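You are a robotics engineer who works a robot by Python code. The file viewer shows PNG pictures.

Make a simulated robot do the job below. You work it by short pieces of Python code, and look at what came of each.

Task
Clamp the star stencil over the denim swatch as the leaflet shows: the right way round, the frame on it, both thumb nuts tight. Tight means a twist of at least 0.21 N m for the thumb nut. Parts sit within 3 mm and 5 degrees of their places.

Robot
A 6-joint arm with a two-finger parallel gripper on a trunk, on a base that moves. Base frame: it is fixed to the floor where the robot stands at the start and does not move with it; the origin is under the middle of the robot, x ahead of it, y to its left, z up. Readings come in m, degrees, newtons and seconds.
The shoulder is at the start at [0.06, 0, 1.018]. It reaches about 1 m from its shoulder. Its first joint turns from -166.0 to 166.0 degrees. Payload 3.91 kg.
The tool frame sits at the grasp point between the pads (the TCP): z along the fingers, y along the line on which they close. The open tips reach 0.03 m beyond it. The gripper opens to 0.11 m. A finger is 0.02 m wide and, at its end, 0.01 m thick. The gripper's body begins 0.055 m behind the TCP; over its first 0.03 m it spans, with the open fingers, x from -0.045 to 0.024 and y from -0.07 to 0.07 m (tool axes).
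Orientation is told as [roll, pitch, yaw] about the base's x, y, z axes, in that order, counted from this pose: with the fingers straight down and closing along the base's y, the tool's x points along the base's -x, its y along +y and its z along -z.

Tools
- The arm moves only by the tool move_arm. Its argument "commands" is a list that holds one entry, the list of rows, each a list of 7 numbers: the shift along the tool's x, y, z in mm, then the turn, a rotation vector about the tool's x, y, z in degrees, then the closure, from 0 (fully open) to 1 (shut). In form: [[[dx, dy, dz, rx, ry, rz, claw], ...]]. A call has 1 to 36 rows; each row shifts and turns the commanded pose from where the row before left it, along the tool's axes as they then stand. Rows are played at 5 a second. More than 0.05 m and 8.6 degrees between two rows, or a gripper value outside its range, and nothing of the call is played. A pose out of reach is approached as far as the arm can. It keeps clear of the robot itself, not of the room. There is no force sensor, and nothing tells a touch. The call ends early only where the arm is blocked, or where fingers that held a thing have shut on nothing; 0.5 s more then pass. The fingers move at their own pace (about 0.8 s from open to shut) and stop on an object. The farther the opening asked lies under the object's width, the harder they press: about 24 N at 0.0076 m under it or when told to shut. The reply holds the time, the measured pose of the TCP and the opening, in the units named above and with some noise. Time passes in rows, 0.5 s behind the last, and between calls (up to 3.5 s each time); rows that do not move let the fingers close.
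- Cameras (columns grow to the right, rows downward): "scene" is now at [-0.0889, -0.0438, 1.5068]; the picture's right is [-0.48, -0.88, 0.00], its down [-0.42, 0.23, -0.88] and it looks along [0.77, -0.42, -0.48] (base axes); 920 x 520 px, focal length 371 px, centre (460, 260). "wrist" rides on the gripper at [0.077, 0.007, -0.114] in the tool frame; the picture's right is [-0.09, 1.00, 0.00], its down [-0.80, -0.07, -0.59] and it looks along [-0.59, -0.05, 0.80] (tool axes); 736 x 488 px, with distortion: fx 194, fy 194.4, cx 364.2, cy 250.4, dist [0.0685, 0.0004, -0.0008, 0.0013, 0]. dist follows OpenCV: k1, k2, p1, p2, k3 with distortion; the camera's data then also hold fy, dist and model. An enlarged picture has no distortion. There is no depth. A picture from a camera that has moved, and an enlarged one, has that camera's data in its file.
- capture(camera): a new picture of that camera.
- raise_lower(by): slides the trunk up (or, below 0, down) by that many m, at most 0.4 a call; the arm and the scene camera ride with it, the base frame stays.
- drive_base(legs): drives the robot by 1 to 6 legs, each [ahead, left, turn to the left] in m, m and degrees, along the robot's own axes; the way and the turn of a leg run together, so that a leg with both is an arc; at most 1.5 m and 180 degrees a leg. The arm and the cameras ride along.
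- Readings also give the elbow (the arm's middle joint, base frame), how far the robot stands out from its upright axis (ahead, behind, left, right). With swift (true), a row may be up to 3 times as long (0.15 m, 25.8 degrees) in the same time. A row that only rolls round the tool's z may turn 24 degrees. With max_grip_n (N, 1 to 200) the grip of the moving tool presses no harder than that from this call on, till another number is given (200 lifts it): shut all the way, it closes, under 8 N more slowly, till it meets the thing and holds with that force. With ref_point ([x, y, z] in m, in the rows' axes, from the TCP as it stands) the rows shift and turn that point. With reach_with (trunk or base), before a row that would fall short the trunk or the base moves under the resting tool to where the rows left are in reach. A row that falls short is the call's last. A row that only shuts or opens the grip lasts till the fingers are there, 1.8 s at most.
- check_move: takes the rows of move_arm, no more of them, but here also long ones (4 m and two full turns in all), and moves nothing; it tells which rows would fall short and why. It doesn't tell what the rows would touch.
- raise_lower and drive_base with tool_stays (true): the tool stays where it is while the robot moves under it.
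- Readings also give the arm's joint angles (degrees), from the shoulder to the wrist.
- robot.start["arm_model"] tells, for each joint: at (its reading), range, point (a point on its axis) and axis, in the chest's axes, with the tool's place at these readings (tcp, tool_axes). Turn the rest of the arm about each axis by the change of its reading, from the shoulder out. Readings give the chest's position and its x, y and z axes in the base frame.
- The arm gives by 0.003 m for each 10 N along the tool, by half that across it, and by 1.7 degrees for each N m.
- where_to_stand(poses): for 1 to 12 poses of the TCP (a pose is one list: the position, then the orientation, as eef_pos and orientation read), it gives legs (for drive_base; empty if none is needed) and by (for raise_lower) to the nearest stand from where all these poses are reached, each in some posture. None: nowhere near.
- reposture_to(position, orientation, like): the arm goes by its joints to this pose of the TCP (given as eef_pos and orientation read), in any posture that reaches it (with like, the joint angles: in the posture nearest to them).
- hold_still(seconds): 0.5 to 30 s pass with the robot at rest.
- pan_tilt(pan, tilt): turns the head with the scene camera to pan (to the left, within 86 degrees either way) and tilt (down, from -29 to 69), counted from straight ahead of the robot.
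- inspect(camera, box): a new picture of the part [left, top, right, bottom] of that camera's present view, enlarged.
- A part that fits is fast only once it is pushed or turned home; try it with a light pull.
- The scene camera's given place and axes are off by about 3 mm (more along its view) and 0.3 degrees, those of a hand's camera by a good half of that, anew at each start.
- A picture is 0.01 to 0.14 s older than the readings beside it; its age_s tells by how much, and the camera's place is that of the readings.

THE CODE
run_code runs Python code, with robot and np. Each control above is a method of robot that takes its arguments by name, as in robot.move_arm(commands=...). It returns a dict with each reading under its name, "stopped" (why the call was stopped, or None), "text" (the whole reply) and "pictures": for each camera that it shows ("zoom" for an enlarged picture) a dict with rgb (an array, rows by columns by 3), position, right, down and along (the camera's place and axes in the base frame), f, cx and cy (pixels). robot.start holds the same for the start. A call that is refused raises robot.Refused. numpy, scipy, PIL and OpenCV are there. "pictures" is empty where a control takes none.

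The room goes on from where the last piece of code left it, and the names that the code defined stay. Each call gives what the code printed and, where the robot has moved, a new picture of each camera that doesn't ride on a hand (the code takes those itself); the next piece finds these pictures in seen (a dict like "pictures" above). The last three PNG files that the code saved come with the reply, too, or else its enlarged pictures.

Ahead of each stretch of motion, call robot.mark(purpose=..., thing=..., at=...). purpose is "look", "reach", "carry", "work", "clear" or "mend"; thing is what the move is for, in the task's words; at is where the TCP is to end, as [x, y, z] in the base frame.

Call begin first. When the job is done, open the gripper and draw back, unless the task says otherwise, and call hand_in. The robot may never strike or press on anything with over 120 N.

Request:
begin()

```text
The code runs in /workdir/runs/start0.
time: 0.0
eef_pos: [0.4972, -0.0975, 1.0724]
orientation: [0.1, 0.0, 0.0]
gripper_width: 0.1102
joint angles: [4.3, 22.1, 0.0, 85.7, 0.0, 72.2, -4.3]
elbow: [0.1784, -0.0101, 1.4378]
trunk travel left (down, up): [-0.433, 0.107]
robot x, y, heading: [-0.0018, -0.0004, -0.2]
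stands out: [0.544, 0.28, 0.28, 0.28]
chest position: [0.0008, -0.0004, 1.0169]
chest axes: [[1.0, 0.0, -0.0008], [0.0, 1.0, 0.0002], [0.0008, -0.0002, 1.0]]
head pan, tilt: [-28.6, 28.7]
at 0 s; pictures: scene
```

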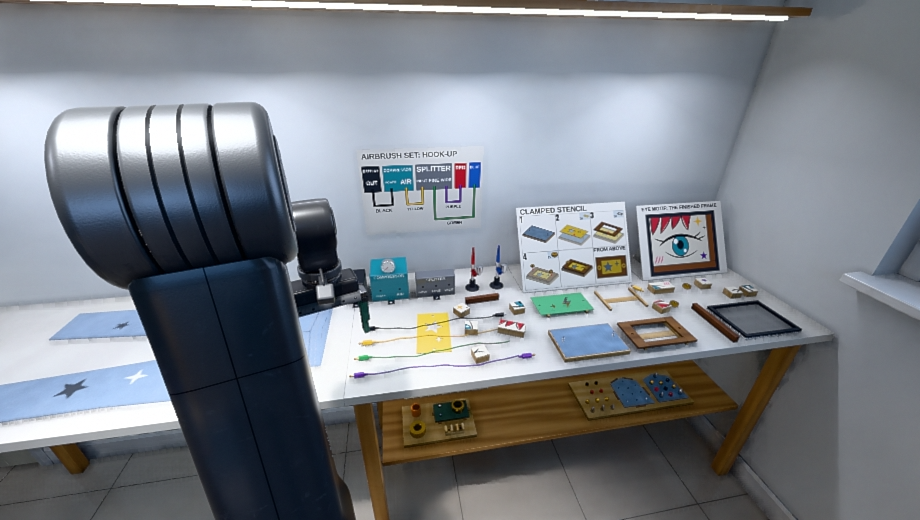

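```python
from PIL import Image
import cv2
def save(p,n): Image.fromarray(p['rgb']).save(n)
def insp(cam,box,n):
    r=robot.inspect(camera=cam,box=box); p=r['pictures']['zoom']; save(p,n); return p
p1=insp('scene',[505,195,640,295],'a.png')
p2=insp('scene',[530,280,720,380],'b.png')
p3=insp('scene',[390,290,540,380],'c.png')
print(p1['rgb'].shape,{k:v for k,v in p1.items() if k!='rgb'})
print(robot.start.keys()); print(robot.start['arm_model'])
```

```text
(520, 920, 3) {'position': array([-0.0889, -0.0438,  1.5068]), 'right': array([-4.789e-01, -8.779e-01,  2.000e-04]), 'down': array([-0.422 ,  0.23  , -0.8769]), 'along': array([ 0.7698, -0.4201, -0.4806]), 'f': 1928.4, 'cx': -125.0, 'cy': 338.0, 'age_s': 0.039}
dict_keys(['stopped', 'text', 'time', 'eef_pos', 'orientation', 'gripper_width', 'joint angles', 'elbow', 'trunk travel left (down, up)', 'robot x, y, heading', 'stands out', 'chest position', 'chest axes', 'head pan, tilt', 'pictures', 'arm_model'])
{'at': [4.32, 22.14, 0.0, 85.67, 0.0, 72.18, -4.33], 'range': [[-164.0, 164.0], [-84.0, 118.0], [0.0, 0.0], [2.0, 152.0], [-164.0, 164.0], [-115.0, 115.0], [-172.0, 172.0]], 'point': [[0.0593, 0.0002, -0.1798], [0.0592, 0.0002, 0.0002], [0.1076, -0.0034, 0.1197], [0.1743, -0.0084, 0.4174], [0.2684, -0.0156, 0.3346], [0.496, -0.0981, 0.2599], [0.496, -0.0981, 0.1899]], 'axis': [[0.0008, -0.0002, -1.0], [0.0754, 0.9972, -0.0001], [0.0, 0.0, 0.0], [0.0754, 0.9972, -0.0001], [0.9496, -0.0718, -0.3052], [0.0754, 0.9972, -0.0002], [0.0008, -0.0003, -1.0]], 'slides': [False, False, False, False, False, False, False], 'tcp': [0.4962, -0.0981, 0.0549], 'tool_axes': [[-1.0, -0.0001, -0.0008], [-0.0001, 1.0, -0.0003], [0.0008, -0.0003, -1.0]]}
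at 0 s; pictures: a.png, b.png, c.png
```

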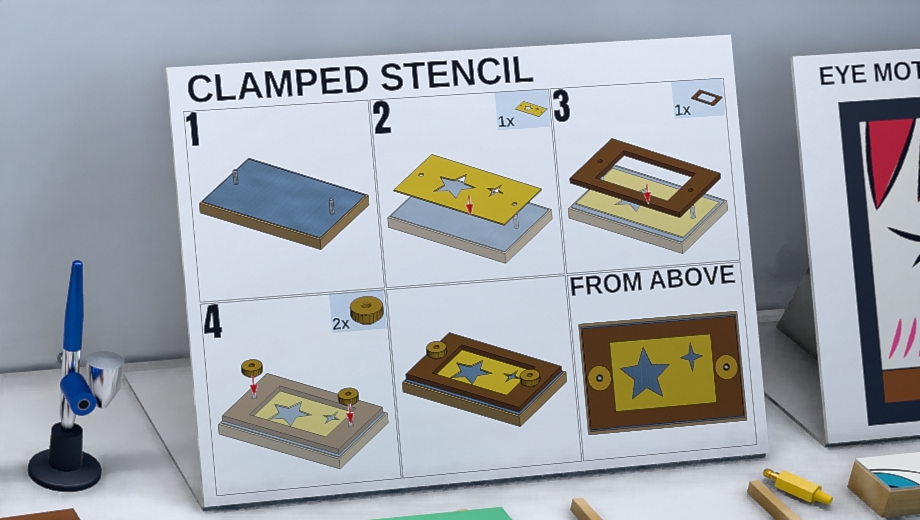

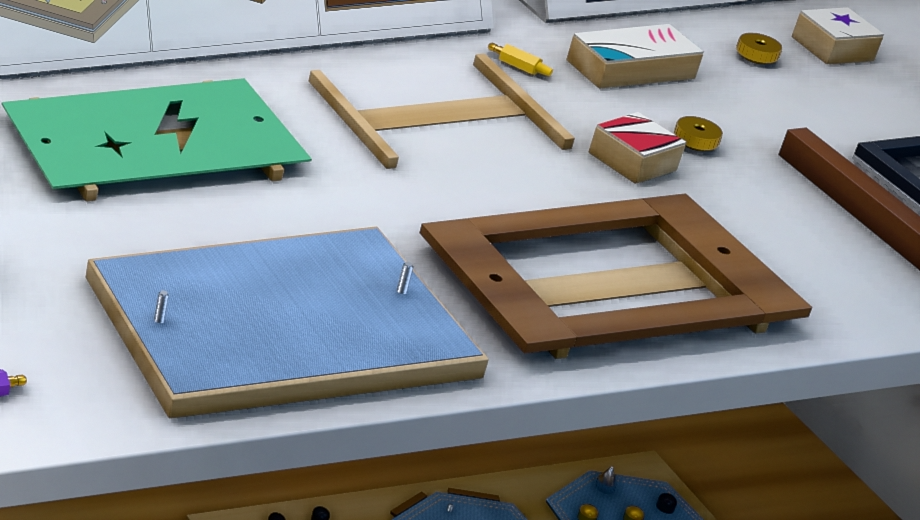

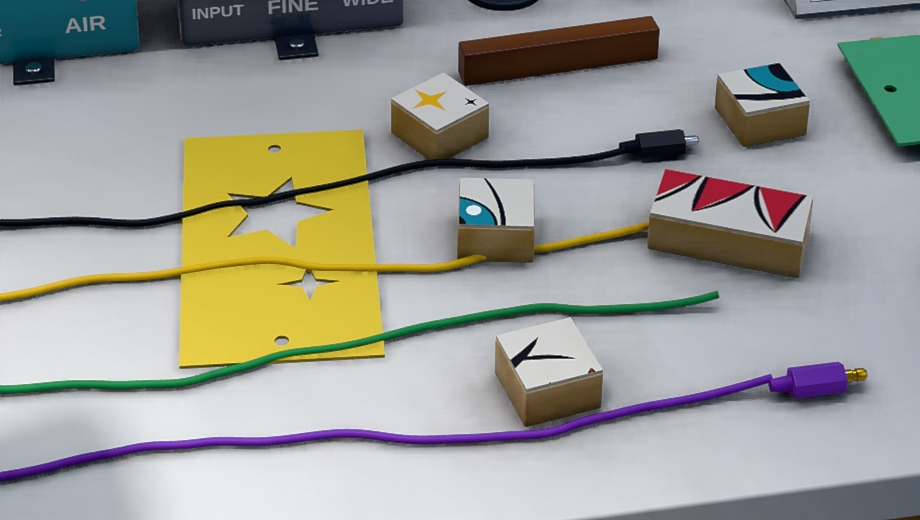

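```python
p1=insp('scene',[400,305,470,360],'a.png')
p2=insp('scene',[585,245,635,285],'b.png')
p3=insp('scene',[335,280,535,410],'c.png')
```

```text
at 0 s; pictures: a.png, b.png, c.png
```

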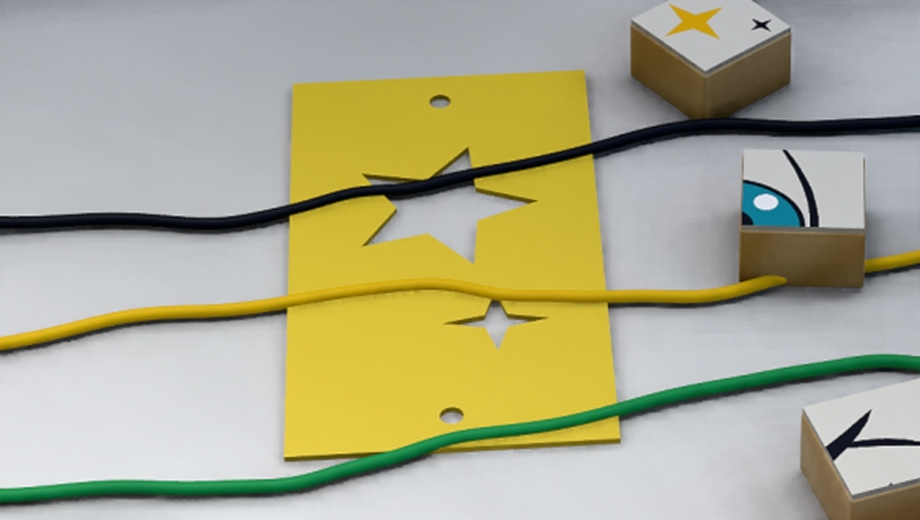

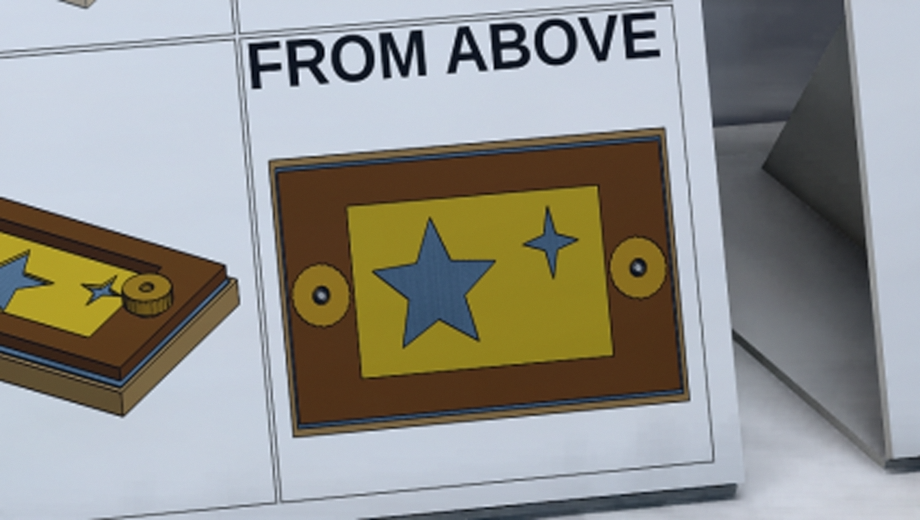

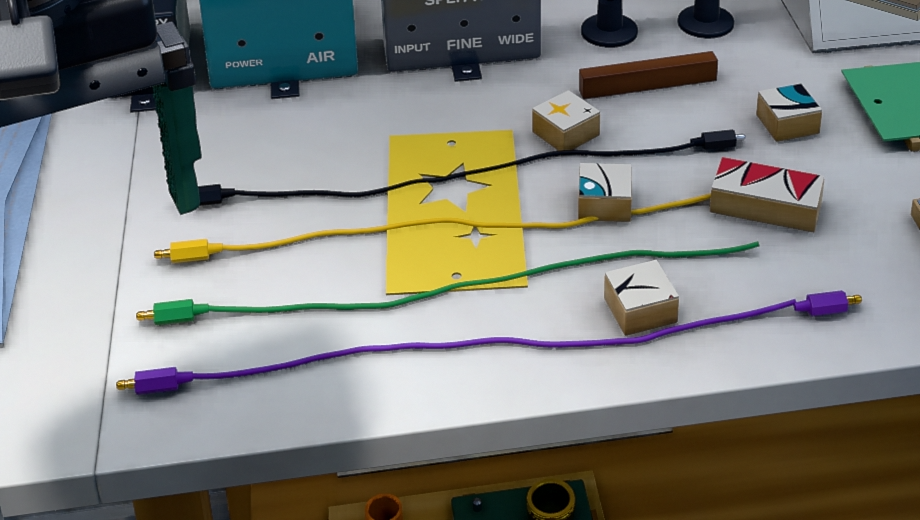

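```python
w0=robot.capture(camera='wrist')['pictures']['wrist']; save(w0,'a.png')
print({k:v for k,v in w0.items() if k!='rgb'})
s0=robot.capture(camera='scene')['pictures']['scene']
p2=insp('scene',[630,265,810,350],'b.png')
p3=insp('scene',[380,360,740,470],'c.png')
```

```text
{'position': array([ 0.4213, -0.0923,  1.1876]), 'right': array([ 8.980e-02,  9.959e-01, -4.000e-04]), 'down': array([ 0.8014, -0.072 ,  0.5938]), 'along': array([ 0.5913, -0.0537, -0.8046]), 'f': 194.0, 'cx': 364.2, 'cy': 250.4, 'fy': 194.4, 'dist': array([ 0.0685,  0.0004, -0.0008,  0.0013,  0.    ]), 'model': 'radial', 'age_s': 0.044}
at 0 s; pictures: a.png, b.png, c.png
```

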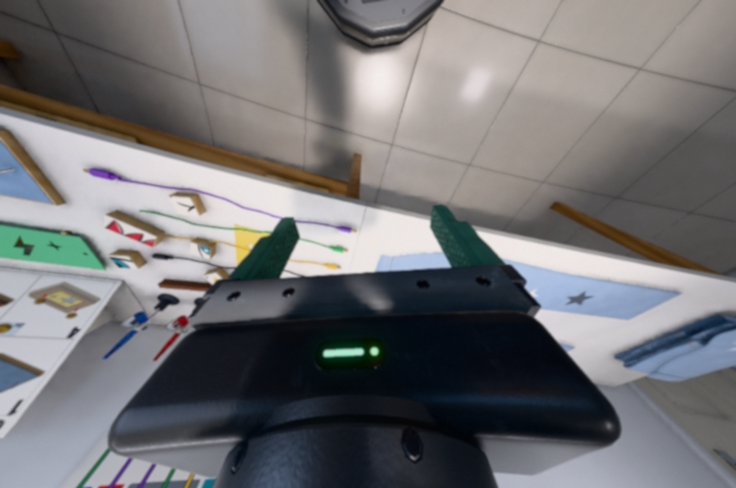

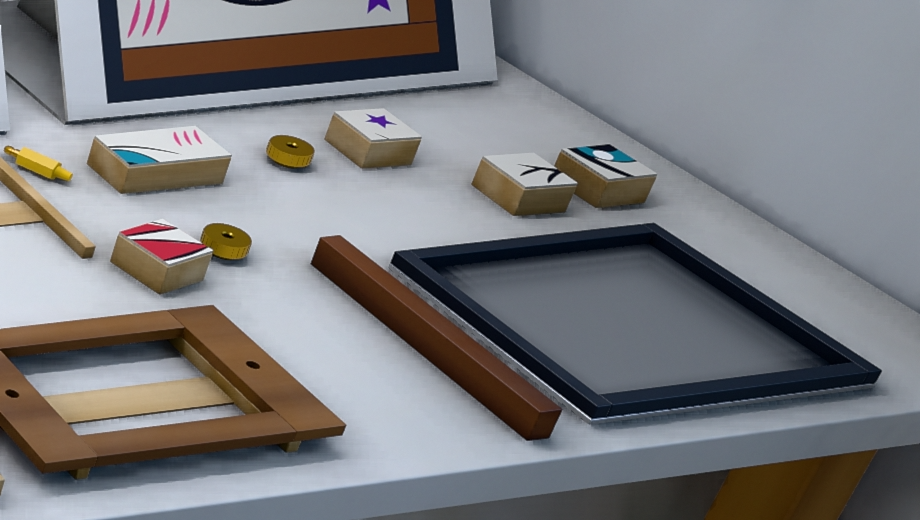

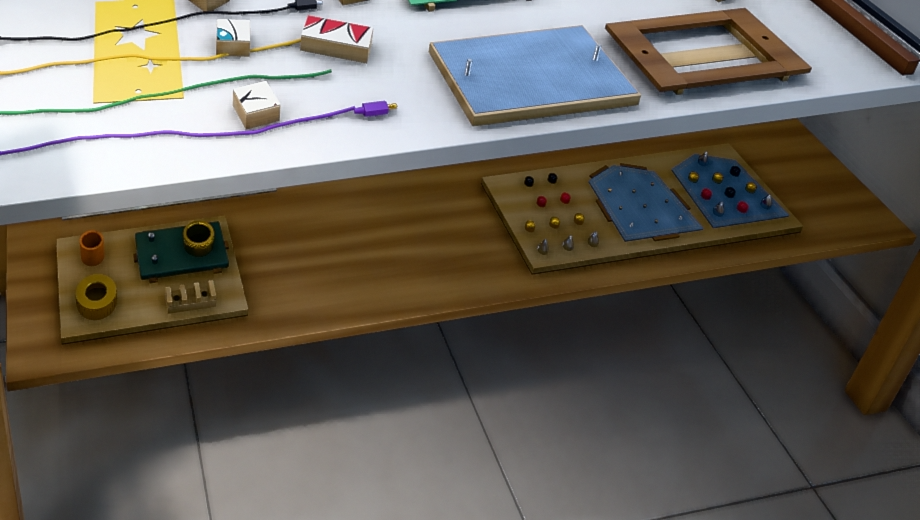

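```python
def ray(p,u,v):
    if 'dist' in p and p.get('dist') is not None:
        K=np.array([[p['f'],0,p['cx']],[0,p['fy'],p['cy']],[0,0,1]])
        x,y=cv2.undistortPointsIter(np.array([[[u,v]]],float),K,np.array(p['dist']),None,None,(cv2.TERM_CRITERIA_COUNT|cv2.TERM_CRITERIA_EPS,100,1e-9))[0,0]
    else:
        x=(u-p['cx'])/p['f']; y=(v-p['cy'])/p.get('fy',p['f'])
    d=np.array(p['along'])+x*np.array(p['right'])+y*np.array(p['down'])
    return np.array(p['position']),d/np.linalg.norm(d)
def onz(p,u,v,z):
    o,d=ray(p,u,v); return o+d*(z-o[2])/d[2]
def tri(*obs):
    A=np.zeros((3,3));b=np.zeros(3);R=[ray(*o) for o in obs]
    for o,d in R:
        M=np.eye(3)-np.outer(d,d);A+=M;b+=M@o
    X=np.linalg.solve(A,b)
    return X,[np.linalg.norm(np.cross(X-o,d)) for o,d in R]
def proj(p,X):
    d=np.array(X)-p['position']; z=d@p['along']; x=d@p['right']/z; y=d@p['down']/z
    if p.get('dist') is not None:
        k1,k2,p1,p2,k3=p['dist']; r2=x*x+y*y; s=1+k1*r2+k2*r2**2+k3*r2**3
        x,y=x*s+2*p1*x*y+p2*(r2+2*x*x), y*s+p1*(r2+2*y*y)+2*p2*x*y
    return np.array([p['cx']+p['f']*x,p['cy']+p.get('fy',p['f'])*y])
np.set_printoptions(precision=4,suppress=True)
sz=insp('scene',[335,280,535,410],'a.png')
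wz=insp('wrist',[60,130,240,290],'b.png')
wz2=insp('wrist',[220,180,380,290],'c.png')
print({k:v for k,v in wz.items() if k!='rgb'})
```

```text
{'position': array([ 0.4213, -0.0923,  1.1876]), 'right': array([ 0.0898,  0.9959, -0.0004]), 'down': array([ 0.8014, -0.072 ,  0.5938]), 'along': array([ 0.5913, -0.0537, -0.8046]), 'f': 617.1, 'cx': 984.7, 'cy': 363.8, 'age_s': 0.044}
at 0 s; pictures: a.png, b.png, c.png
```

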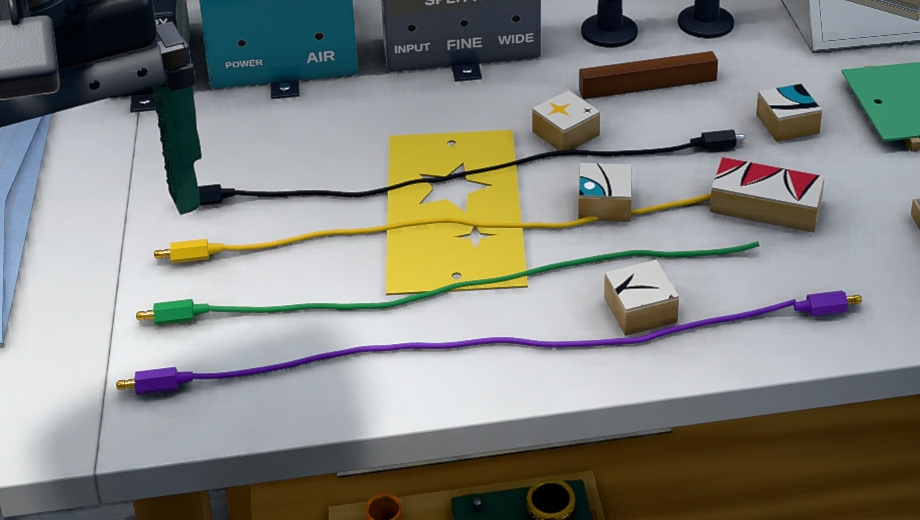

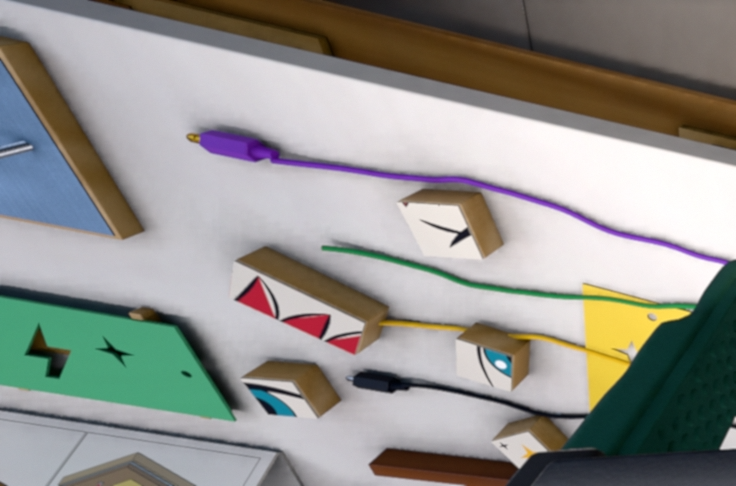

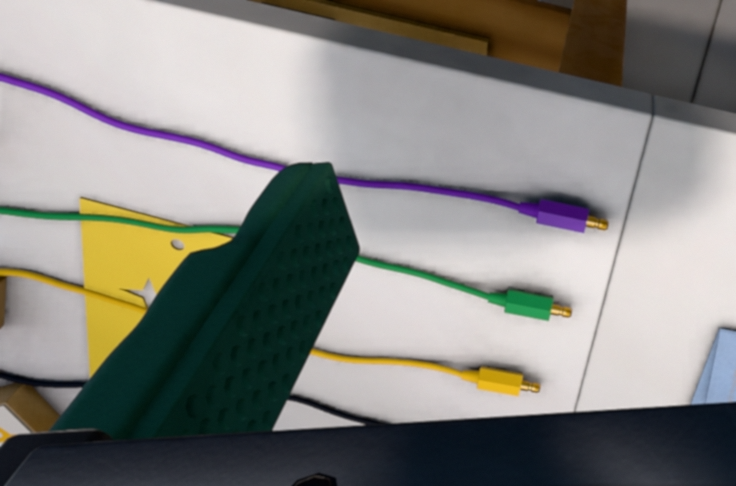

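```python
for n,a,b in [('purR',(sz,861,299),(wz,187,137)),('greenend',(sz,758,244),(wz,322,248)),('stcorner',(sz,527,287),(wz,584,284)),('sthole',(sz,456.5,276),(wz,652,317)),('sthole',(sz,456.5,276),(wz2,177.5,244.5)),('stcorner',(sz,527,287),(wz2,80,198)),
  ('purL',(sz,117,385),(wz2,608,225)),('grL',(sz,136,316),(wz2,571,312)),('yL',(sz,154,254),(wz2,540,388)),('seam',(sz,96,474),(wz2,653,116)),('greenhole',(sz,878,101),(wz,186.5,374))]:
    print(n,*tri(a,b))
```

```text
purR [ 0.4891 -0.5963  0.791 ] [np.float64(0.0040972819792361136), np.float64(0.004097281979235823)]
greenend [ 0.5668 -0.5647  0.7934] [np.float64(0.00382146431224458), np.float64(0.0038214643122447484)]
stcorner [ 0.6144 -0.4031  0.7854] [np.float64(0.004015068653603101), np.float64(0.004015068653603229)]
sthole [ 0.6453 -0.3633  0.788 ] [np.float64(0.0038676891828922214), np.float64(0.00386768918289231)]
sthole [ 0.6453 -0.3633  0.7879] [np.float64(0.0038129517920315967), np.float64(0.0038129517920315365)]
stcorner [ 0.6133 -0.4026  0.7868] [np.float64(0.004244513611843777), np.float64(0.004244513611843704)]
purL [ 0.6604 -0.13    0.7818] [np.float64(0.0038199042874891976), np.float64(0.0038199042874891274)]
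grL [ 0.7127 -0.1568  0.7863] [np.float64(0.004380738139036463), np.float64(0.0043807381390364615)]
yL [ 0.763  -0.1829  0.792 ] [np.float64(0.004177321375691107), np.float64(0.004177321375691266)]
seam [ 0.605  -0.1013  0.7705] [np.float64(0.0032394956670569034), np.float64(0.003239495667056901)]
greenhole [ 0.6586 -0.7478  0.7971] [np.float64(0.002852514625458494), np.float64(0.002852514625458457)]
at 0 s; pictures: none, as the robot has not moved
```

```python
ZT=0.782
zs=insp('scene',[400,305,470,360],'a.png')
zb=insp('scene',[530,280,720,380],'b.png')
C=[onz(zs,*q,ZT+.002) for q in [(294,84),(584,70),(620,439),(284,458)]]
print(np.array(C),[np.linalg.norm(C[i]-C[(i+1)%4]) for i in range(4)])
H=[onz(zs,*q,ZT+.002) for q in [(440,101),(451,414)]];print(H,np.linalg.norm(H[0]-H[1]))
B=[onz(zb,*q,ZT+.016) for q in [(88,261),(379,227),(487,358),(171,398)]]
print(np.array(B),[np.linalg.norm(B[i]-B[(i+1)%4]) for i in range(4)])
S=[onz(zb,*q,ZT+.016) for q in [(159.5,321),(402,292)]];print(S,np.linalg.norm(S[0]-S[1]))
F=[onz(zb,*q,ZT+.02) for q in [(420,224),(686,194),(812,309),(529,346)]]
print(np.array(F),[np.linalg.norm(F[i]-F[(i+1)%4]) for i in range(4)])
print('nuts',onz(zb,699,127,ZT+.012),onz(zb,760,42,ZT+.012))
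print('edge',onz(s0,343,400,ZT),onz(s0,833,334,ZT),onz(s0,0,442,ZT),onz(s0,725,270,ZT))
print('legs',onz(s0,725,475,0),onz(s0,78,473,0), 'wall',onz(s0,800,520,0),onz(s0,735,470,0))
```

```text
[[ 0.8186 -0.3837  0.784 ]
 [ 0.7786 -0.4736  0.784 ]
 [ 0.6125 -0.4009  0.784 ]
 [ 0.6527 -0.3105  0.784 ]] [np.float64(0.09841682832283498), np.float64(0.18126041471866874), np.float64(0.09890387041409818), np.float64(0.18137477564075474)]
[array([ 0.7864, -0.4232,  0.784 ]), array([ 0.6462, -0.3616,  0.784 ])] 0.15315860545245705
[[ 0.5426 -0.6854  0.798 ]
 [ 0.481  -0.8674  0.798 ]
 [ 0.3676 -0.8282  0.798 ]
 [ 0.4295 -0.6482  0.798 ]] [np.float64(0.1920969781828534), np.float64(0.11996114685466149), np.float64(0.1904239469381009), np.float64(0.11917471787114182)]
[array([ 0.4805, -0.6862,  0.798 ]), array([ 0.4307, -0.831 ,  0.798 ])] 0.15307911925893347
[[ 0.4676 -0.8875  0.802 ]
 [ 0.4076 -1.0615  0.802 ]
 [ 0.3022 -1.0255  0.802 ]
 [ 0.3603 -0.8531  0.802 ]] [np.float64(0.18400638967590965), np.float64(0.11136904916001808), np.float64(0.18194937066027195), np.float64(0.11273077533859453)]
nuts [ 0.4565 -1.1493  0.794 ] [ 0.5034 -1.2882  0.794 ]
edge [ 0.5911 -0.094   0.782 ] [ 0.1365 -1.4342  0.782 ] [0.8312 0.5781 0.782 ] [ 0.5095 -1.541   0.782 ]
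legs [ 0.1897 -1.4367  0.    ] [1.4733 0.8996 0.    ] wall [-0.0411 -1.5073  0.    ] [ 0.182  -1.4948  0.    ]
at 0 s; pictures: a.png, b.png
```

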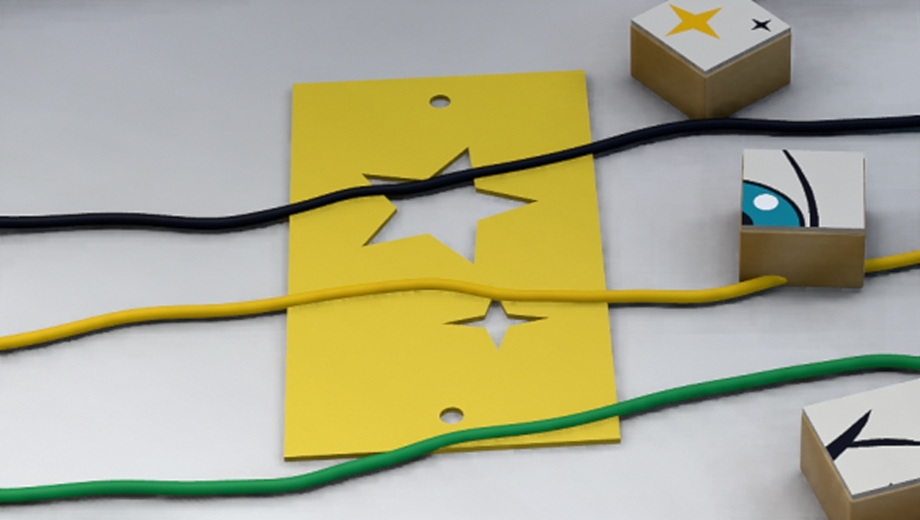

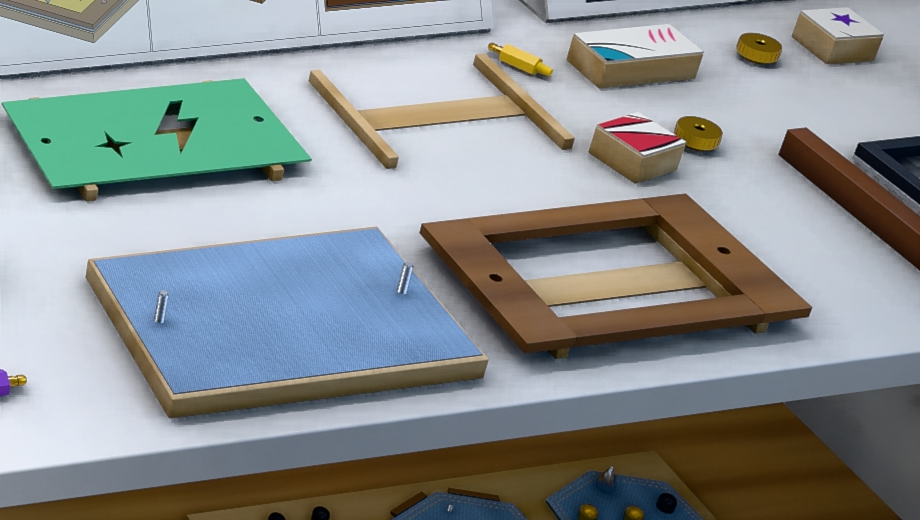

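```python
from scipy.spatial.transform import Rotation as Rot
from scipy.optimize import least_squares
AM=robot.start['arm_model']
R0=np.diag([-1.,1,-1])
def Rt(o): return Rot.from_euler('xyz',o,degrees=True).as_matrix()@R0
def Rz(a): return Rot.from_euler('z',a,degrees=True).as_matrix()
def fk(q):
    p=np.array(AM['tcp']);R=np.array(AM['tool_axes']).T
    for i in range(6,-1,-1):
        ax=np.array(AM['axis'][i])
        if not ax.any(): continue
        M=Rot.from_rotvec(ax/np.linalg.norm(ax)*np.radians(q[i]-AM['at'][i])).as_matrix();c=np.array(AM['point'][i])
        p=c+M@(p-c);R=M@R
    return p,R
def ik(P,R,base,head,zc=1.017,q0=None):
    Pc=Rz(-head)@(np.array(P)-[base[0],base[1],zc]);Rc=Rz(-head)@R
    idx=[0,1,3,4,5,6]
    az=-np.degrees(np.arctan2(Pc[1],Pc[0]));yaw=Rot.from_matrix(Rc@R0).as_euler('xyz',degrees=True)[2]
    q=np.array(AM['at'],float);q[0]=az;q[6]=(-yaw-az+180)%360-180
    def f(x):
        qq=q.copy();qq[idx]=x;p,Rr=fk(qq)
        return np.r_[p-Pc,0.3*Rot.from_matrix(Rr@Rc.T).as_rotvec()]
    s=least_squares(f,q[idx]);q[idx]=s.x
    return q.round(1),round(float(np.linalg.norm(s.fun)),4)
E0=np.array([0.591,-0.094]);U=np.array([-0.321,-0.947]);N=np.array([0.947,-0.321])
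for (u,n,h) in [(0.72,-0.31,55),(0.72,-0.33,55)]:
    sh=E0+u*U+n*N;b=sh-0.06*np.array([np.cos(np.radians(h)),np.sin(np.radians(h))]);print('base',b,(b-E0)@N)
    for nm,P,y in [('st',[.716,-.392,.812],-23.7),('stup',[.716,-.392,.92],-23.7),('board',[.455,-.758,.83],71.3),('frame',[.34,-.94,.82],71.3),('framefar',[.43,-.97,.82],71.3),('n1',[.4565,-1.149,.812],-60),('n2',[.503,-1.288,.812],-60),('n2up',[.503,-1.288,.9],-60)]:
        print(nm,*ik(P,Rt([0,0,y]),b,h))
```

```text
base [ 0.0319 -0.7255] -0.3267672447404604
st [26.1 71.8  0.  40.5 -0.  67.8 52.6] 0.0
stup [26.1 64.3  0.  37.9 -0.  77.9 52.6] 0.0
board [ 57.4  42.1   0.  107.1  -0.1  30.8 -73.6] 0.0
frame [  88.9   42.5    0.   110.2   -0.1   27.3 -105.2] 0.0
framefar [  85.8   48.     0.    94.9   -0.1   37.1 -102.1] 0.0
n1 [99.3 60.6  0.  66.  -0.1 53.4 15.8] 0.0
n2 [104.4  78.4   0.   25.5  -0.   76.1  10.6] 0.0
n2up [104.4  72.7   0.   23.3  -0.   84.   10.6] 0.0
base [ 0.013  -0.7191] -0.3467642447404605
st [27.2 74.   0.  35.6 -0.  70.5 51.4] 0.0
stup [27.2 66.7  0.  32.8 -0.  80.6 51.4] 0.0
board [ 58.1  43.4   0.  103.7  -0.1  32.9 -74.4] 0.0
frame [  88.2   43.6    0.   107.1   -0.1   29.4 -104.4] 0.0
framefar [  85.3   49.3    0.    91.5   -0.1   39.2 -101.6] 0.0
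n1 [98.5 62.3  0.  62.  -0.1 55.7 16.5] 0.0
n2 [103.7  81.9   0.   17.8  -0.   80.2  11.3] 0.0
n2up [103.7  76.6   0.   15.1  -0.   88.3  11.3] 0.0
at 0 s; pictures: none, as the robot has not moved
```

```python
robot.mark(purpose='look',thing='floor on the way to the denim swatch',at=[0.497,-0.0975,1.072])
r=robot.pan_tilt(pan=-66,tilt=50);print(r['text'])
s1=robot.capture(camera='scene')['pictures']['scene'];print({k:v for k,v in s1.items() if k!='rgb'})
```

```text
time: 1.4
eef_pos: [0.4972, -0.0972, 1.0728]
orientation: [0.1, 0.1, 0.0]
gripper_width: 0.1102
joint angles: [4.3, 22.1, 0.0, 85.6, 0.0, 72.3, -4.3]
elbow: [0.1784, -0.0101, 1.4378]
trunk travel left (down, up): [-0.433, 0.107]
robot x, y, heading: [-0.0018, -0.0004, -0.2]
stands out: [0.544, 0.28, 0.28, 0.28]
chest position: [0.0008, -0.0004, 1.0169]
chest axes: [[1.0, 0.0, -0.0008], [0.0, 1.0, 0.0002], [0.0008, -0.0002, 1.0]]
head pan, tilt: [-65.9, 50.0]
{'position': array([-0.1374, -0.0705,  1.4752]), 'right': array([-0.9129, -0.4082,  0.0006]), 'down': array([-0.3134,  0.6998, -0.642 ]), 'along': array([ 0.2616, -0.5862, -0.7667]), 'f': 370.8, 'cx': 460.0, 'cy': 260.0, 'age_s': 0.044}
at 1 s; pictures: scene
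```

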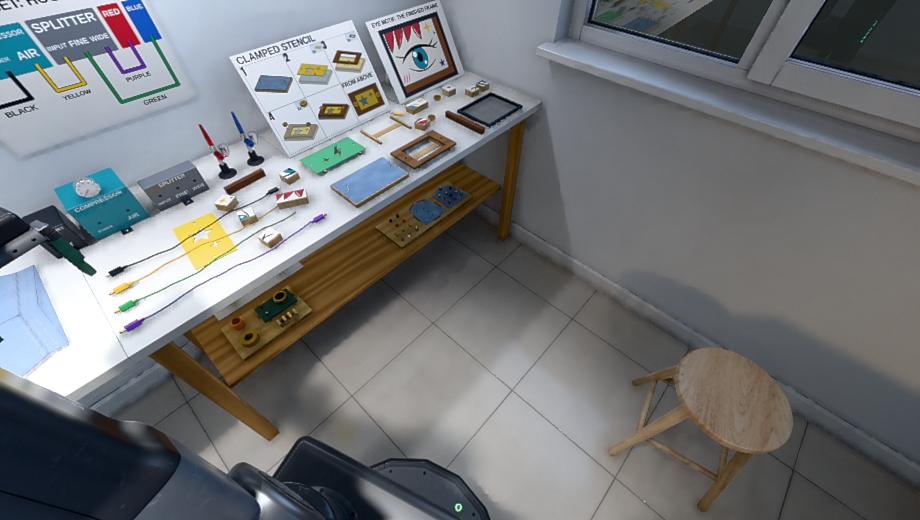

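```python
feet=[onz(s1,*q,0) for q in [(612,454),(634,383),(702,507)]];print(feet,onz(s1,735,400,.45),onz(s1,678,385,.45))
for q in [(272,438),(503,239)]:
    p=onz(s1,*q,0);print('leg',p,(p[:2]-E0)@U,(p[:2]-E0)@N)
for z in (.35,.45,.55):
  for q in [(229,386),(500,187)]:
    p=onz(s1,*q,z);print('shelf',p,(p[:2]-E0)@U,(p[:2]-E0)@N)
h=55;sh=E0+0.735*U-0.305*N;b=sh-0.06*np.array([np.cos(np.radians(h)),np.sin(np.radians(h))]);print(b)
th=np.radians(h);v=Rz(-h/2)[:2,:2]@b*(th/2)/np.sin(th/2);print(v)
for t in np.linspace(0.1,1,10):
    a=th*t;p=Rz(h*t/2)[:2,:2]@v*t*np.sin(a/2)/(a/2);print(p,(p-E0)@N,min(np.linalg.norm(p-f[:2]) for f in feet))
```

```text
[array([-0.5075, -0.5889,  0.    ]), array([-0.5452, -0.8923,  0.    ]), array([-0.8083, -0.548 ,  0.    ])] [-0.6799 -0.7055  0.45  ] [-0.5346 -0.6863  0.45  ]
leg [ 0.6502 -0.1299  0.    ] 0.015021674427384597 0.06754844074105741
leg [ 0.2131 -1.4304  0.    ] 1.3868462077048704 0.07105070308135744
shelf [ 0.6893 -0.178   0.35  ] 0.04798386498421016 0.1200018230578664
shelf [ 0.2577 -1.4202  0.35  ] 1.3629302458208583 0.11009808014139358
shelf [ 0.6158 -0.1684  0.45  ] 0.06252155028600444 0.04736228137124495
shelf [ 0.2226 -1.3003  0.45  ] 1.2606045840877569 0.03833871468268464
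shelf [ 0.5423 -0.1589  0.55  ] 0.07705923558779879 -0.02527726031537671
shelf [ 0.1875 -1.1803  0.55  ] 1.1582789223546552 -0.03342065077602449
[ 0.0318 -0.7413]
[-0.3265 -0.6987]
[-0.0292 -0.0713] -0.5946478975949107 0.7047554002657922
[-0.0515 -0.1451] -0.592048376826907 0.6363268561074713
[-0.0666 -0.2207] -0.5820763730519017 0.574441481697229
[-0.0744 -0.2974] -0.5648237045244185 0.5220953300097544
[-0.0748 -0.3745] -0.5404492269715319 0.4829512735613537
[-0.0678 -0.4513] -0.5091773709123564 0.46078243759698156
[-0.0535 -0.5271] -0.471296075190865 0.45827037518859287
[-0.0319 -0.6011] -0.4271541357492498 0.47574892151971077
[-0.0034 -0.6727] -0.3771579940532651 0.5110244970364672
[ 0.0318 -0.7413] -0.3217679947404605 0.560462514396628
at 1 s; pictures: none, as the robot has not moved
```

```python
robot.mark(purpose='reach',thing='star stencil',at=[0.397,-0.39,1.072])
r=robot.drive_base(legs=[[float(v[0]),float(v[1]),55]]);print(r['text'])
```

```text
time: 5.7
eef_pos: [0.4038, -0.3898, 1.0726]
orientation: [0.0, 0.0, 55.9]
gripper_width: 0.1102
joint angles: [4.3, 22.1, 0.0, 85.7, 0.0, 72.2, -4.3]
elbow: [0.1448, -0.6089, 1.4337]
trunk travel left (down, up): [-0.433, 0.107]
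robot x, y, heading: [0.0418, -0.7467, 55.7]
stands out: [0.544, 0.28, 0.28, 0.28]
chest position: [0.0424, -0.7458, 1.0179]
chest axes: [[0.5614, 0.8276, -0.0009], [-0.8276, 0.5614, 0.0], [0.0005, 0.0007, 1.0]]
head pan, tilt: [-65.9, 50.0]
cut short: leg 1
at 6 s; pictures: scene
```

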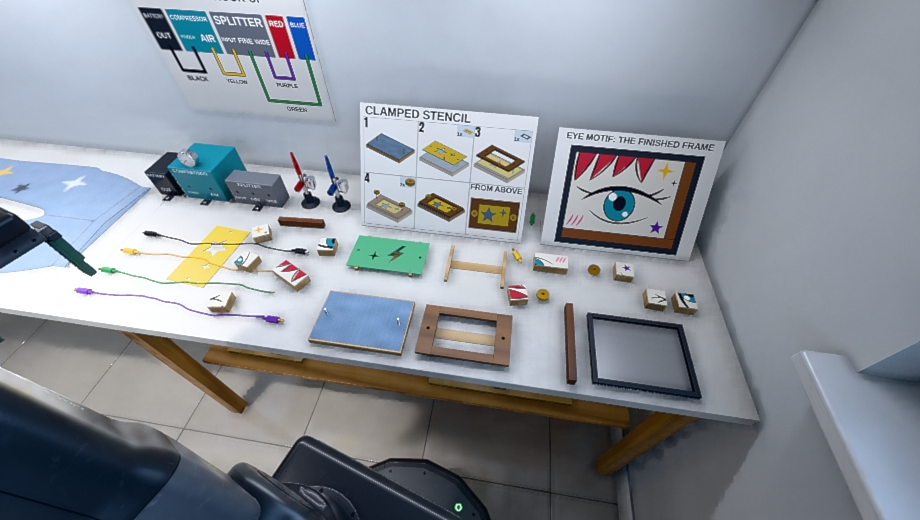

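```python
print(r['stopped'],[k for k in r])
s2=robot.capture(camera='scene')['pictures']['scene'];print({k:v for k,v in s2.items() if k!='rgb'})
z_st=insp('scene',[150,215,290,295],'a.png')
z_bd=insp('scene',[295,283,435,363],'b.png')
z_fr=insp('scene',[395,295,535,375],'c.png')
print(z_st['f'])
```

```text
None ['stopped', 'text', 'time', 'eef_pos', 'orientation', 'gripper_width', 'joint angles', 'elbow', 'trunk travel left (down, up)', 'robot x, y, heading', 'stands out', 'chest position', 'chest axes', 'head pan, tilt', 'cut short', 'pictures']
{'position': array([ 0.0238, -0.8998,  1.4752]), 'right': array([-0.1747, -0.9846,  0.0008]), 'down': array([-0.755 ,  0.1334, -0.642 ]), 'along': array([ 0.632 , -0.1128, -0.7667]), 'f': 370.8, 'cx': 460.0, 'cy': 260.0, 'age_s': 0.045}
2410.5
at 6 s; pictures: a.png, b.png, c.png
```

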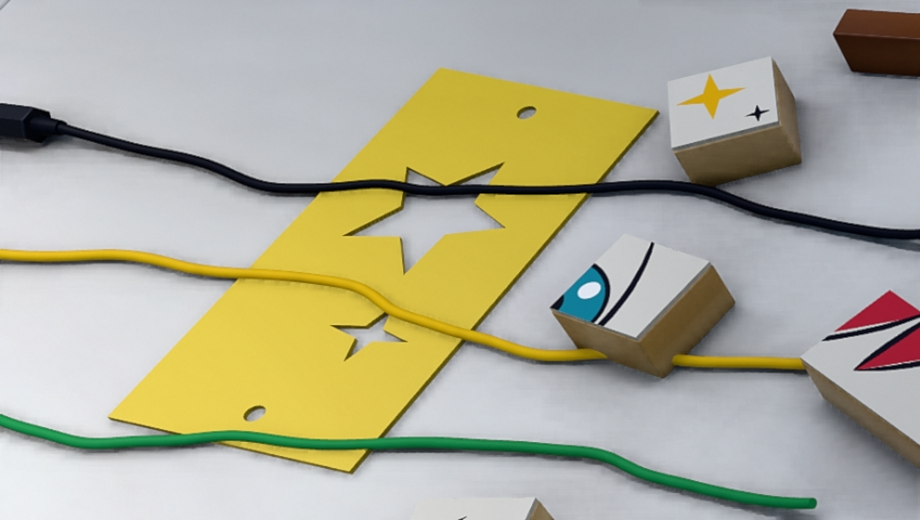

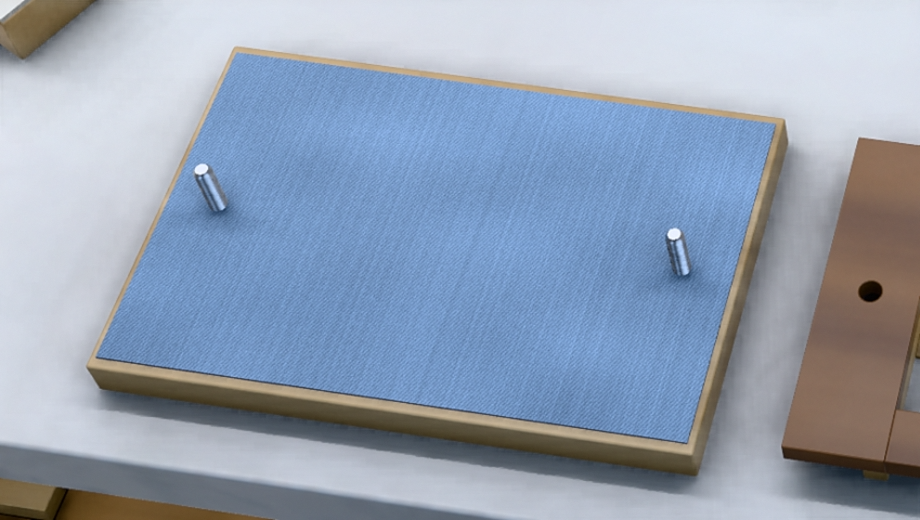

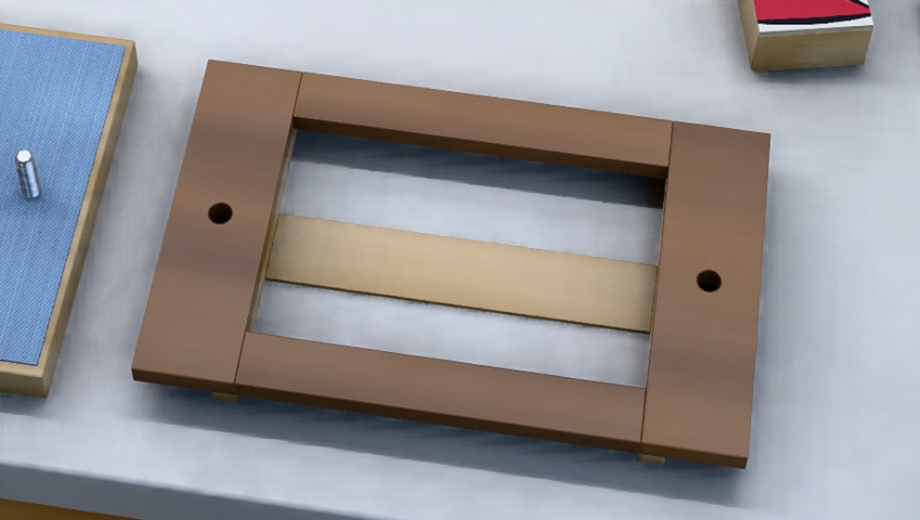

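```python
stA=[(294,84),(584,70),(620,439),(284,458),(440,101),(451,414)]
stB=[(440,68),(658,111),(352,470),(108,416),(526.5,112),(255,412.5)]
P=[]
for a,b_ in zip(stA,stB):
    X,e=tri((zs,*a),(z_st,*b_));P.append(X);print(X,np.round(e,4))
P=np.array(P);print([np.linalg.norm(P[i]-P[(i+1)%4]) for i in range(4)],np.linalg.norm(P[4]-P[5]))
print('board')
for a,b_ in zip([(88,261),(379,227),(487,358),(171,398),(159.5,321),(402,292),(164,293),(408.5,266)],[(234,46),(785,119),(698,456),(86,366),(219.5,206),(682.5,270),(201.5,170),(674,234.5)]):
    X,e=tri((zb,*a),(z_bd,*b_));print(X,np.round(e,4))
print('frame')
for a,b_ in zip([(420,224),(686,194),(812,309),(529,346),(495.5,277.5),(723.5,250)],[(209,60),(770,133),(747,458),(132,369),(220,213),(709,280)]):
    X,e=tri((zb,*a),(z_fr,*b_));print(X,np.round(e,4))
z_nu=insp('scene',[497,240,637,320],'a.png')
z_h=insp('scene',[205,235,265,270],'b.png')
w1=robot.capture(camera='wrist')['pictures']['wrist']; save(w1,'c.png')
```

```text
[ 0.8284 -0.3871  0.7772] [0.0008 0.0008]
[ 0.7889 -0.4785  0.7761] [0.0006 0.0006]
[ 0.6204 -0.4045  0.7771] [0.0008 0.0008]
[ 0.6597 -0.3127  0.7785] [0.001 0.001]
[ 0.7962 -0.4272  0.7769] [0.0008 0.0008]
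[ 0.6527 -0.3642  0.7784] [0.0006 0.0006]
[np.float64(0.09956026606277059), np.float64(0.18404985922442246), np.float64(0.09988699410439572), np.float64(0.18440846386283213)] 0.15670422971820516
board
[ 0.5539 -0.6961  0.7867] [0.0009 0.0009]
[ 0.4915 -0.8821  0.7855] [0.0004 0.0004]
[ 0.3751 -0.8432  0.784 ] [0.0013 0.0013]
[ 0.436  -0.6562  0.7885] [0.0003 0.0003]
[ 0.4881 -0.6948  0.7886] [0.0001 0.0001]
[ 0.4388 -0.8435  0.7866] [0.0002 0.0002]
[ 0.4885 -0.6947  0.8098] [0.0002 0.0002]
[ 0.4394 -0.8435  0.8069] [0.0003 0.0003]
frame
[ 0.4796 -0.906   0.7865] [0.0002 0.0002]
[ 0.4195 -1.0861  0.7849] [0.0001 0.0001]
[ 0.3111 -1.0491  0.7849] [0.0006 0.0006]
[ 0.3698 -0.8695  0.7879] [0.0004 0.0004]
[ 0.4197 -0.9026  0.7882] [0.0003 0.0003]
[ 0.3704 -1.0524  0.786 ] [0.0006 0.0006]
at 6 s; pictures: a.png, b.png, c.png
```

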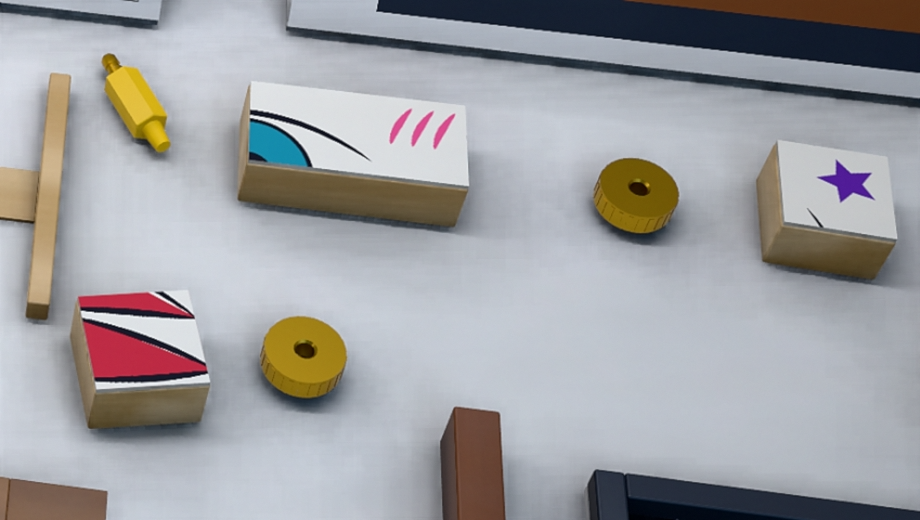

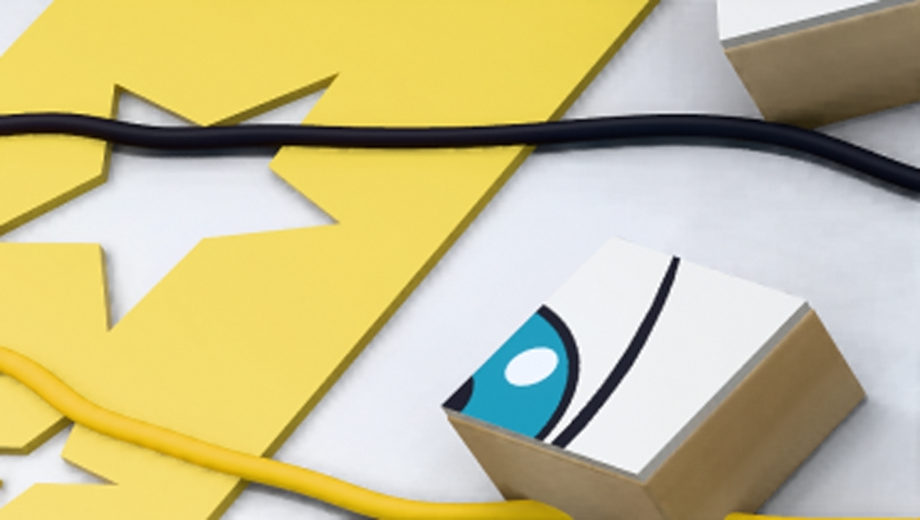

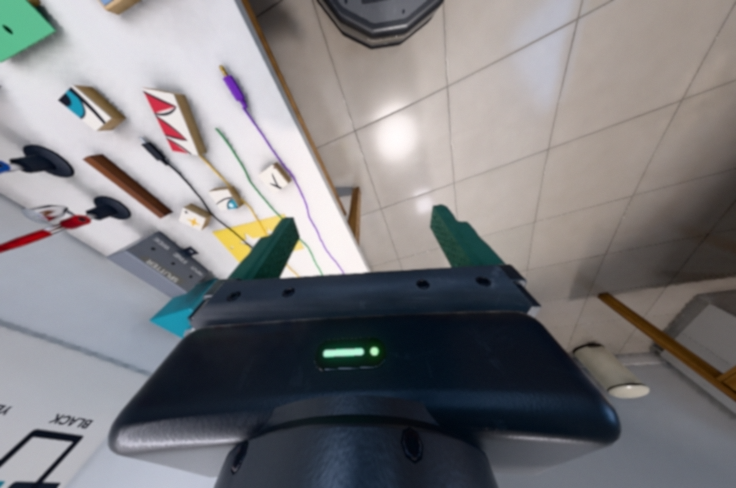

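```python
from scipy.spatial.transform import Slerp
Cst=P[:4].mean(0);ax=(P[4]-P[5]);ax[2]=0;ax/=np.linalg.norm(ax);ay=np.array([-ax[1],ax[0],0]);yaw_st=np.degrees(np.arctan2(ax[1],ax[0]));print(Cst,yaw_st)
for n,q,z in [('Lblk',(322,187),.779),('Lyel',(243,273),.779),('Rblk',(592,187),.779),('Ryel',(465,334),.779),('Rgrn',(378,443),.779),('eyeblock',(551,307),.795),('eyeblock',(626,233),.795),('starblock',(670,149),.795)]:
    X=onz(z_st,*q,z)-Cst;print(n,round(X@ax,4),round(X@ay,4))
last=r
def cur(): return np.array(last['eef_pos']),Rt(last['orientation'])
def rows_from(poses,claws,start):
    p,R=start;rows=[]
    for (p2,R2),c in zip(poses,claws):
        rows.append([*map(float,R.T@(p2-p)*1000),*map(float,Rot.from_matrix(R.T@R2).as_rotvec(degrees=True)),float(c)]);p,R=p2,R2
    return rows
def plan(pts,Rend,c0,c1=None,start=None,vmax=0.04,wmax=8.0,rot_span=(0,1),claw_span=(0,1),blend=0.03,nmin=2):
    """smooth path through pts (corners rounded), eased"""
    start=start or cur();c1=c0 if c1 is None else c1
    W=[start[0]]+[np.array(q,float) for q in pts];D=[W[0]]
    for i in range(1,len(W)-1):
        a,b,c=W[i-1],W[i],W[i+1];la,lc=np.linalg.norm(a-b),np.linalg.norm(c-b)
        A=b+(a-b)/la*min(blend,la/2);Cc=b+(c-b)/lc*min(blend,lc/2)
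        D+=[(1-t)**2*A+2*t*(1-t)*b+t*t*Cc for t in np.linspace(0,1,12)]
    D.append(W[-1]);D=np.array(D);s=np.r_[0,np.cumsum(np.linalg.norm(np.diff(D,axis=0),axis=1))+1e-9*np.arange(1,len(D))]
    sl=Slerp([0,1],Rot.from_matrix([start[1],Rend]))
    for n in range(nmin,80):
        k=np.arange(n)+.5;ra=min(2.5,n/2);w=np.minimum(1,np.minimum(k/ra,(n-k)/ra));t=np.cumsum(w)/w.sum()
        sp=lambda x,sn:float(np.clip((x-sn[0])/(sn[1]-sn[0]),0,1))
        poses=[(np.array([np.interp(x*s[-1],s,D[:,j]) for j in range(3)]),sl(sp(x,rot_span)).as_matrix()) for x in t]
        rows=rows_from(poses,[c0+(c1-c0)*sp(x,claw_span) for x in t],start);A=np.array(rows)
        if np.linalg.norm(A[:,:3],axis=1).max()<=vmax*1000 and np.linalg.norm(A[:,3:6],axis=1).max()<=wmax: return rows
def show(r):
    print('t',r['time'],'pos',r['eef_pos'],'ori',r['orientation'],'w',r['gripper_width'],'q',r['joint angles'],'stopped',r['stopped'],'chest',r['chest position'],[ (k,r[k]) for k in r if k not in robot.start])
def run(rows,**kw):
    global last
    last=robot.move_arm(commands=[rows],**kw);show(last);return last
G=Cst+0.005*ax
rows=plan([[G[0],G[1],0.88]],Rt([0,0,yaw_st]),0);print(len(rows))
print(robot.check_move(commands=[rows])['text'])
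```

```text
[ 0.7244 -0.3957  0.7772] -23.699305261961506
Lblk 0.0232 0.0511
Lyel -0.0221 0.0503
Rblk 0.0481 -0.0514
Ryel -0.0282 -0.0503
Rgrn -0.0793 -0.0521
eyeblock -0.0191 -0.0887
eyeblock 0.0193 -0.0938
starblock 0.0616 -0.0845
13
every row is in reach
at 6 s; pictures: scene
```

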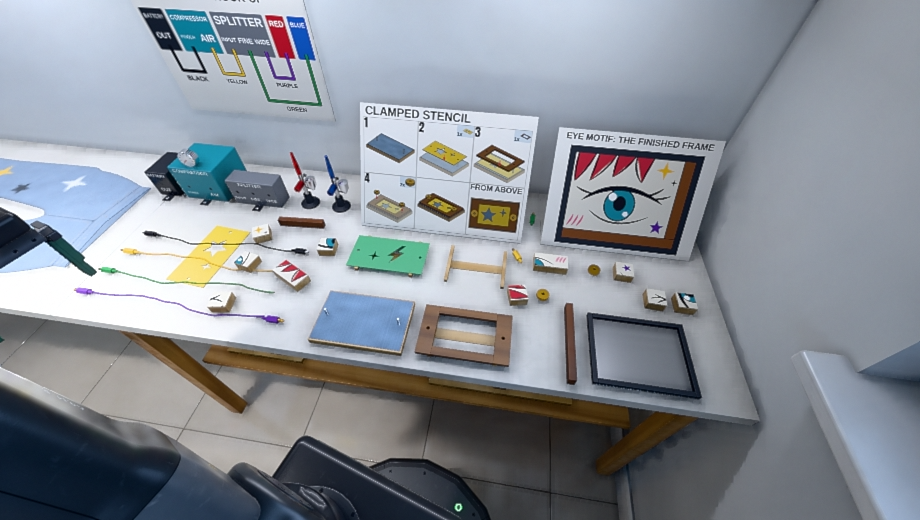

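```python
G=Cst+0.002*ax
robot.mark(purpose='reach',thing='star stencil',at=[float(G[0]),float(G[1]),0.807])
run(plan([[G[0]-0.02,G[1],0.93],[G[0],G[1],0.875]],Rt([0,0,yaw_st]),0,blend=0.05))
w2=robot.capture(camera='wrist')['pictures']['wrist']; save(w2,'a.png')
w2z=insp('wrist',[250,130,480,290],'b.png')
s3z=insp('scene',[130,170,310,295],'c.png')
```

```text
t 9.4 pos [0.724, -0.3976, 0.875] ori [0.1, 0.2, -23.9] w 0.1102 q [25.8, 67.2, 0.0, 39.0, 0.2, 73.8, 53.7] stopped None chest [0.0437, -0.7455, 1.0185] [("joints allow a turn about the tool's z of", [110.0, -220.0])]
at 9 s; pictures: scene, a.png, b.png, c.png
```

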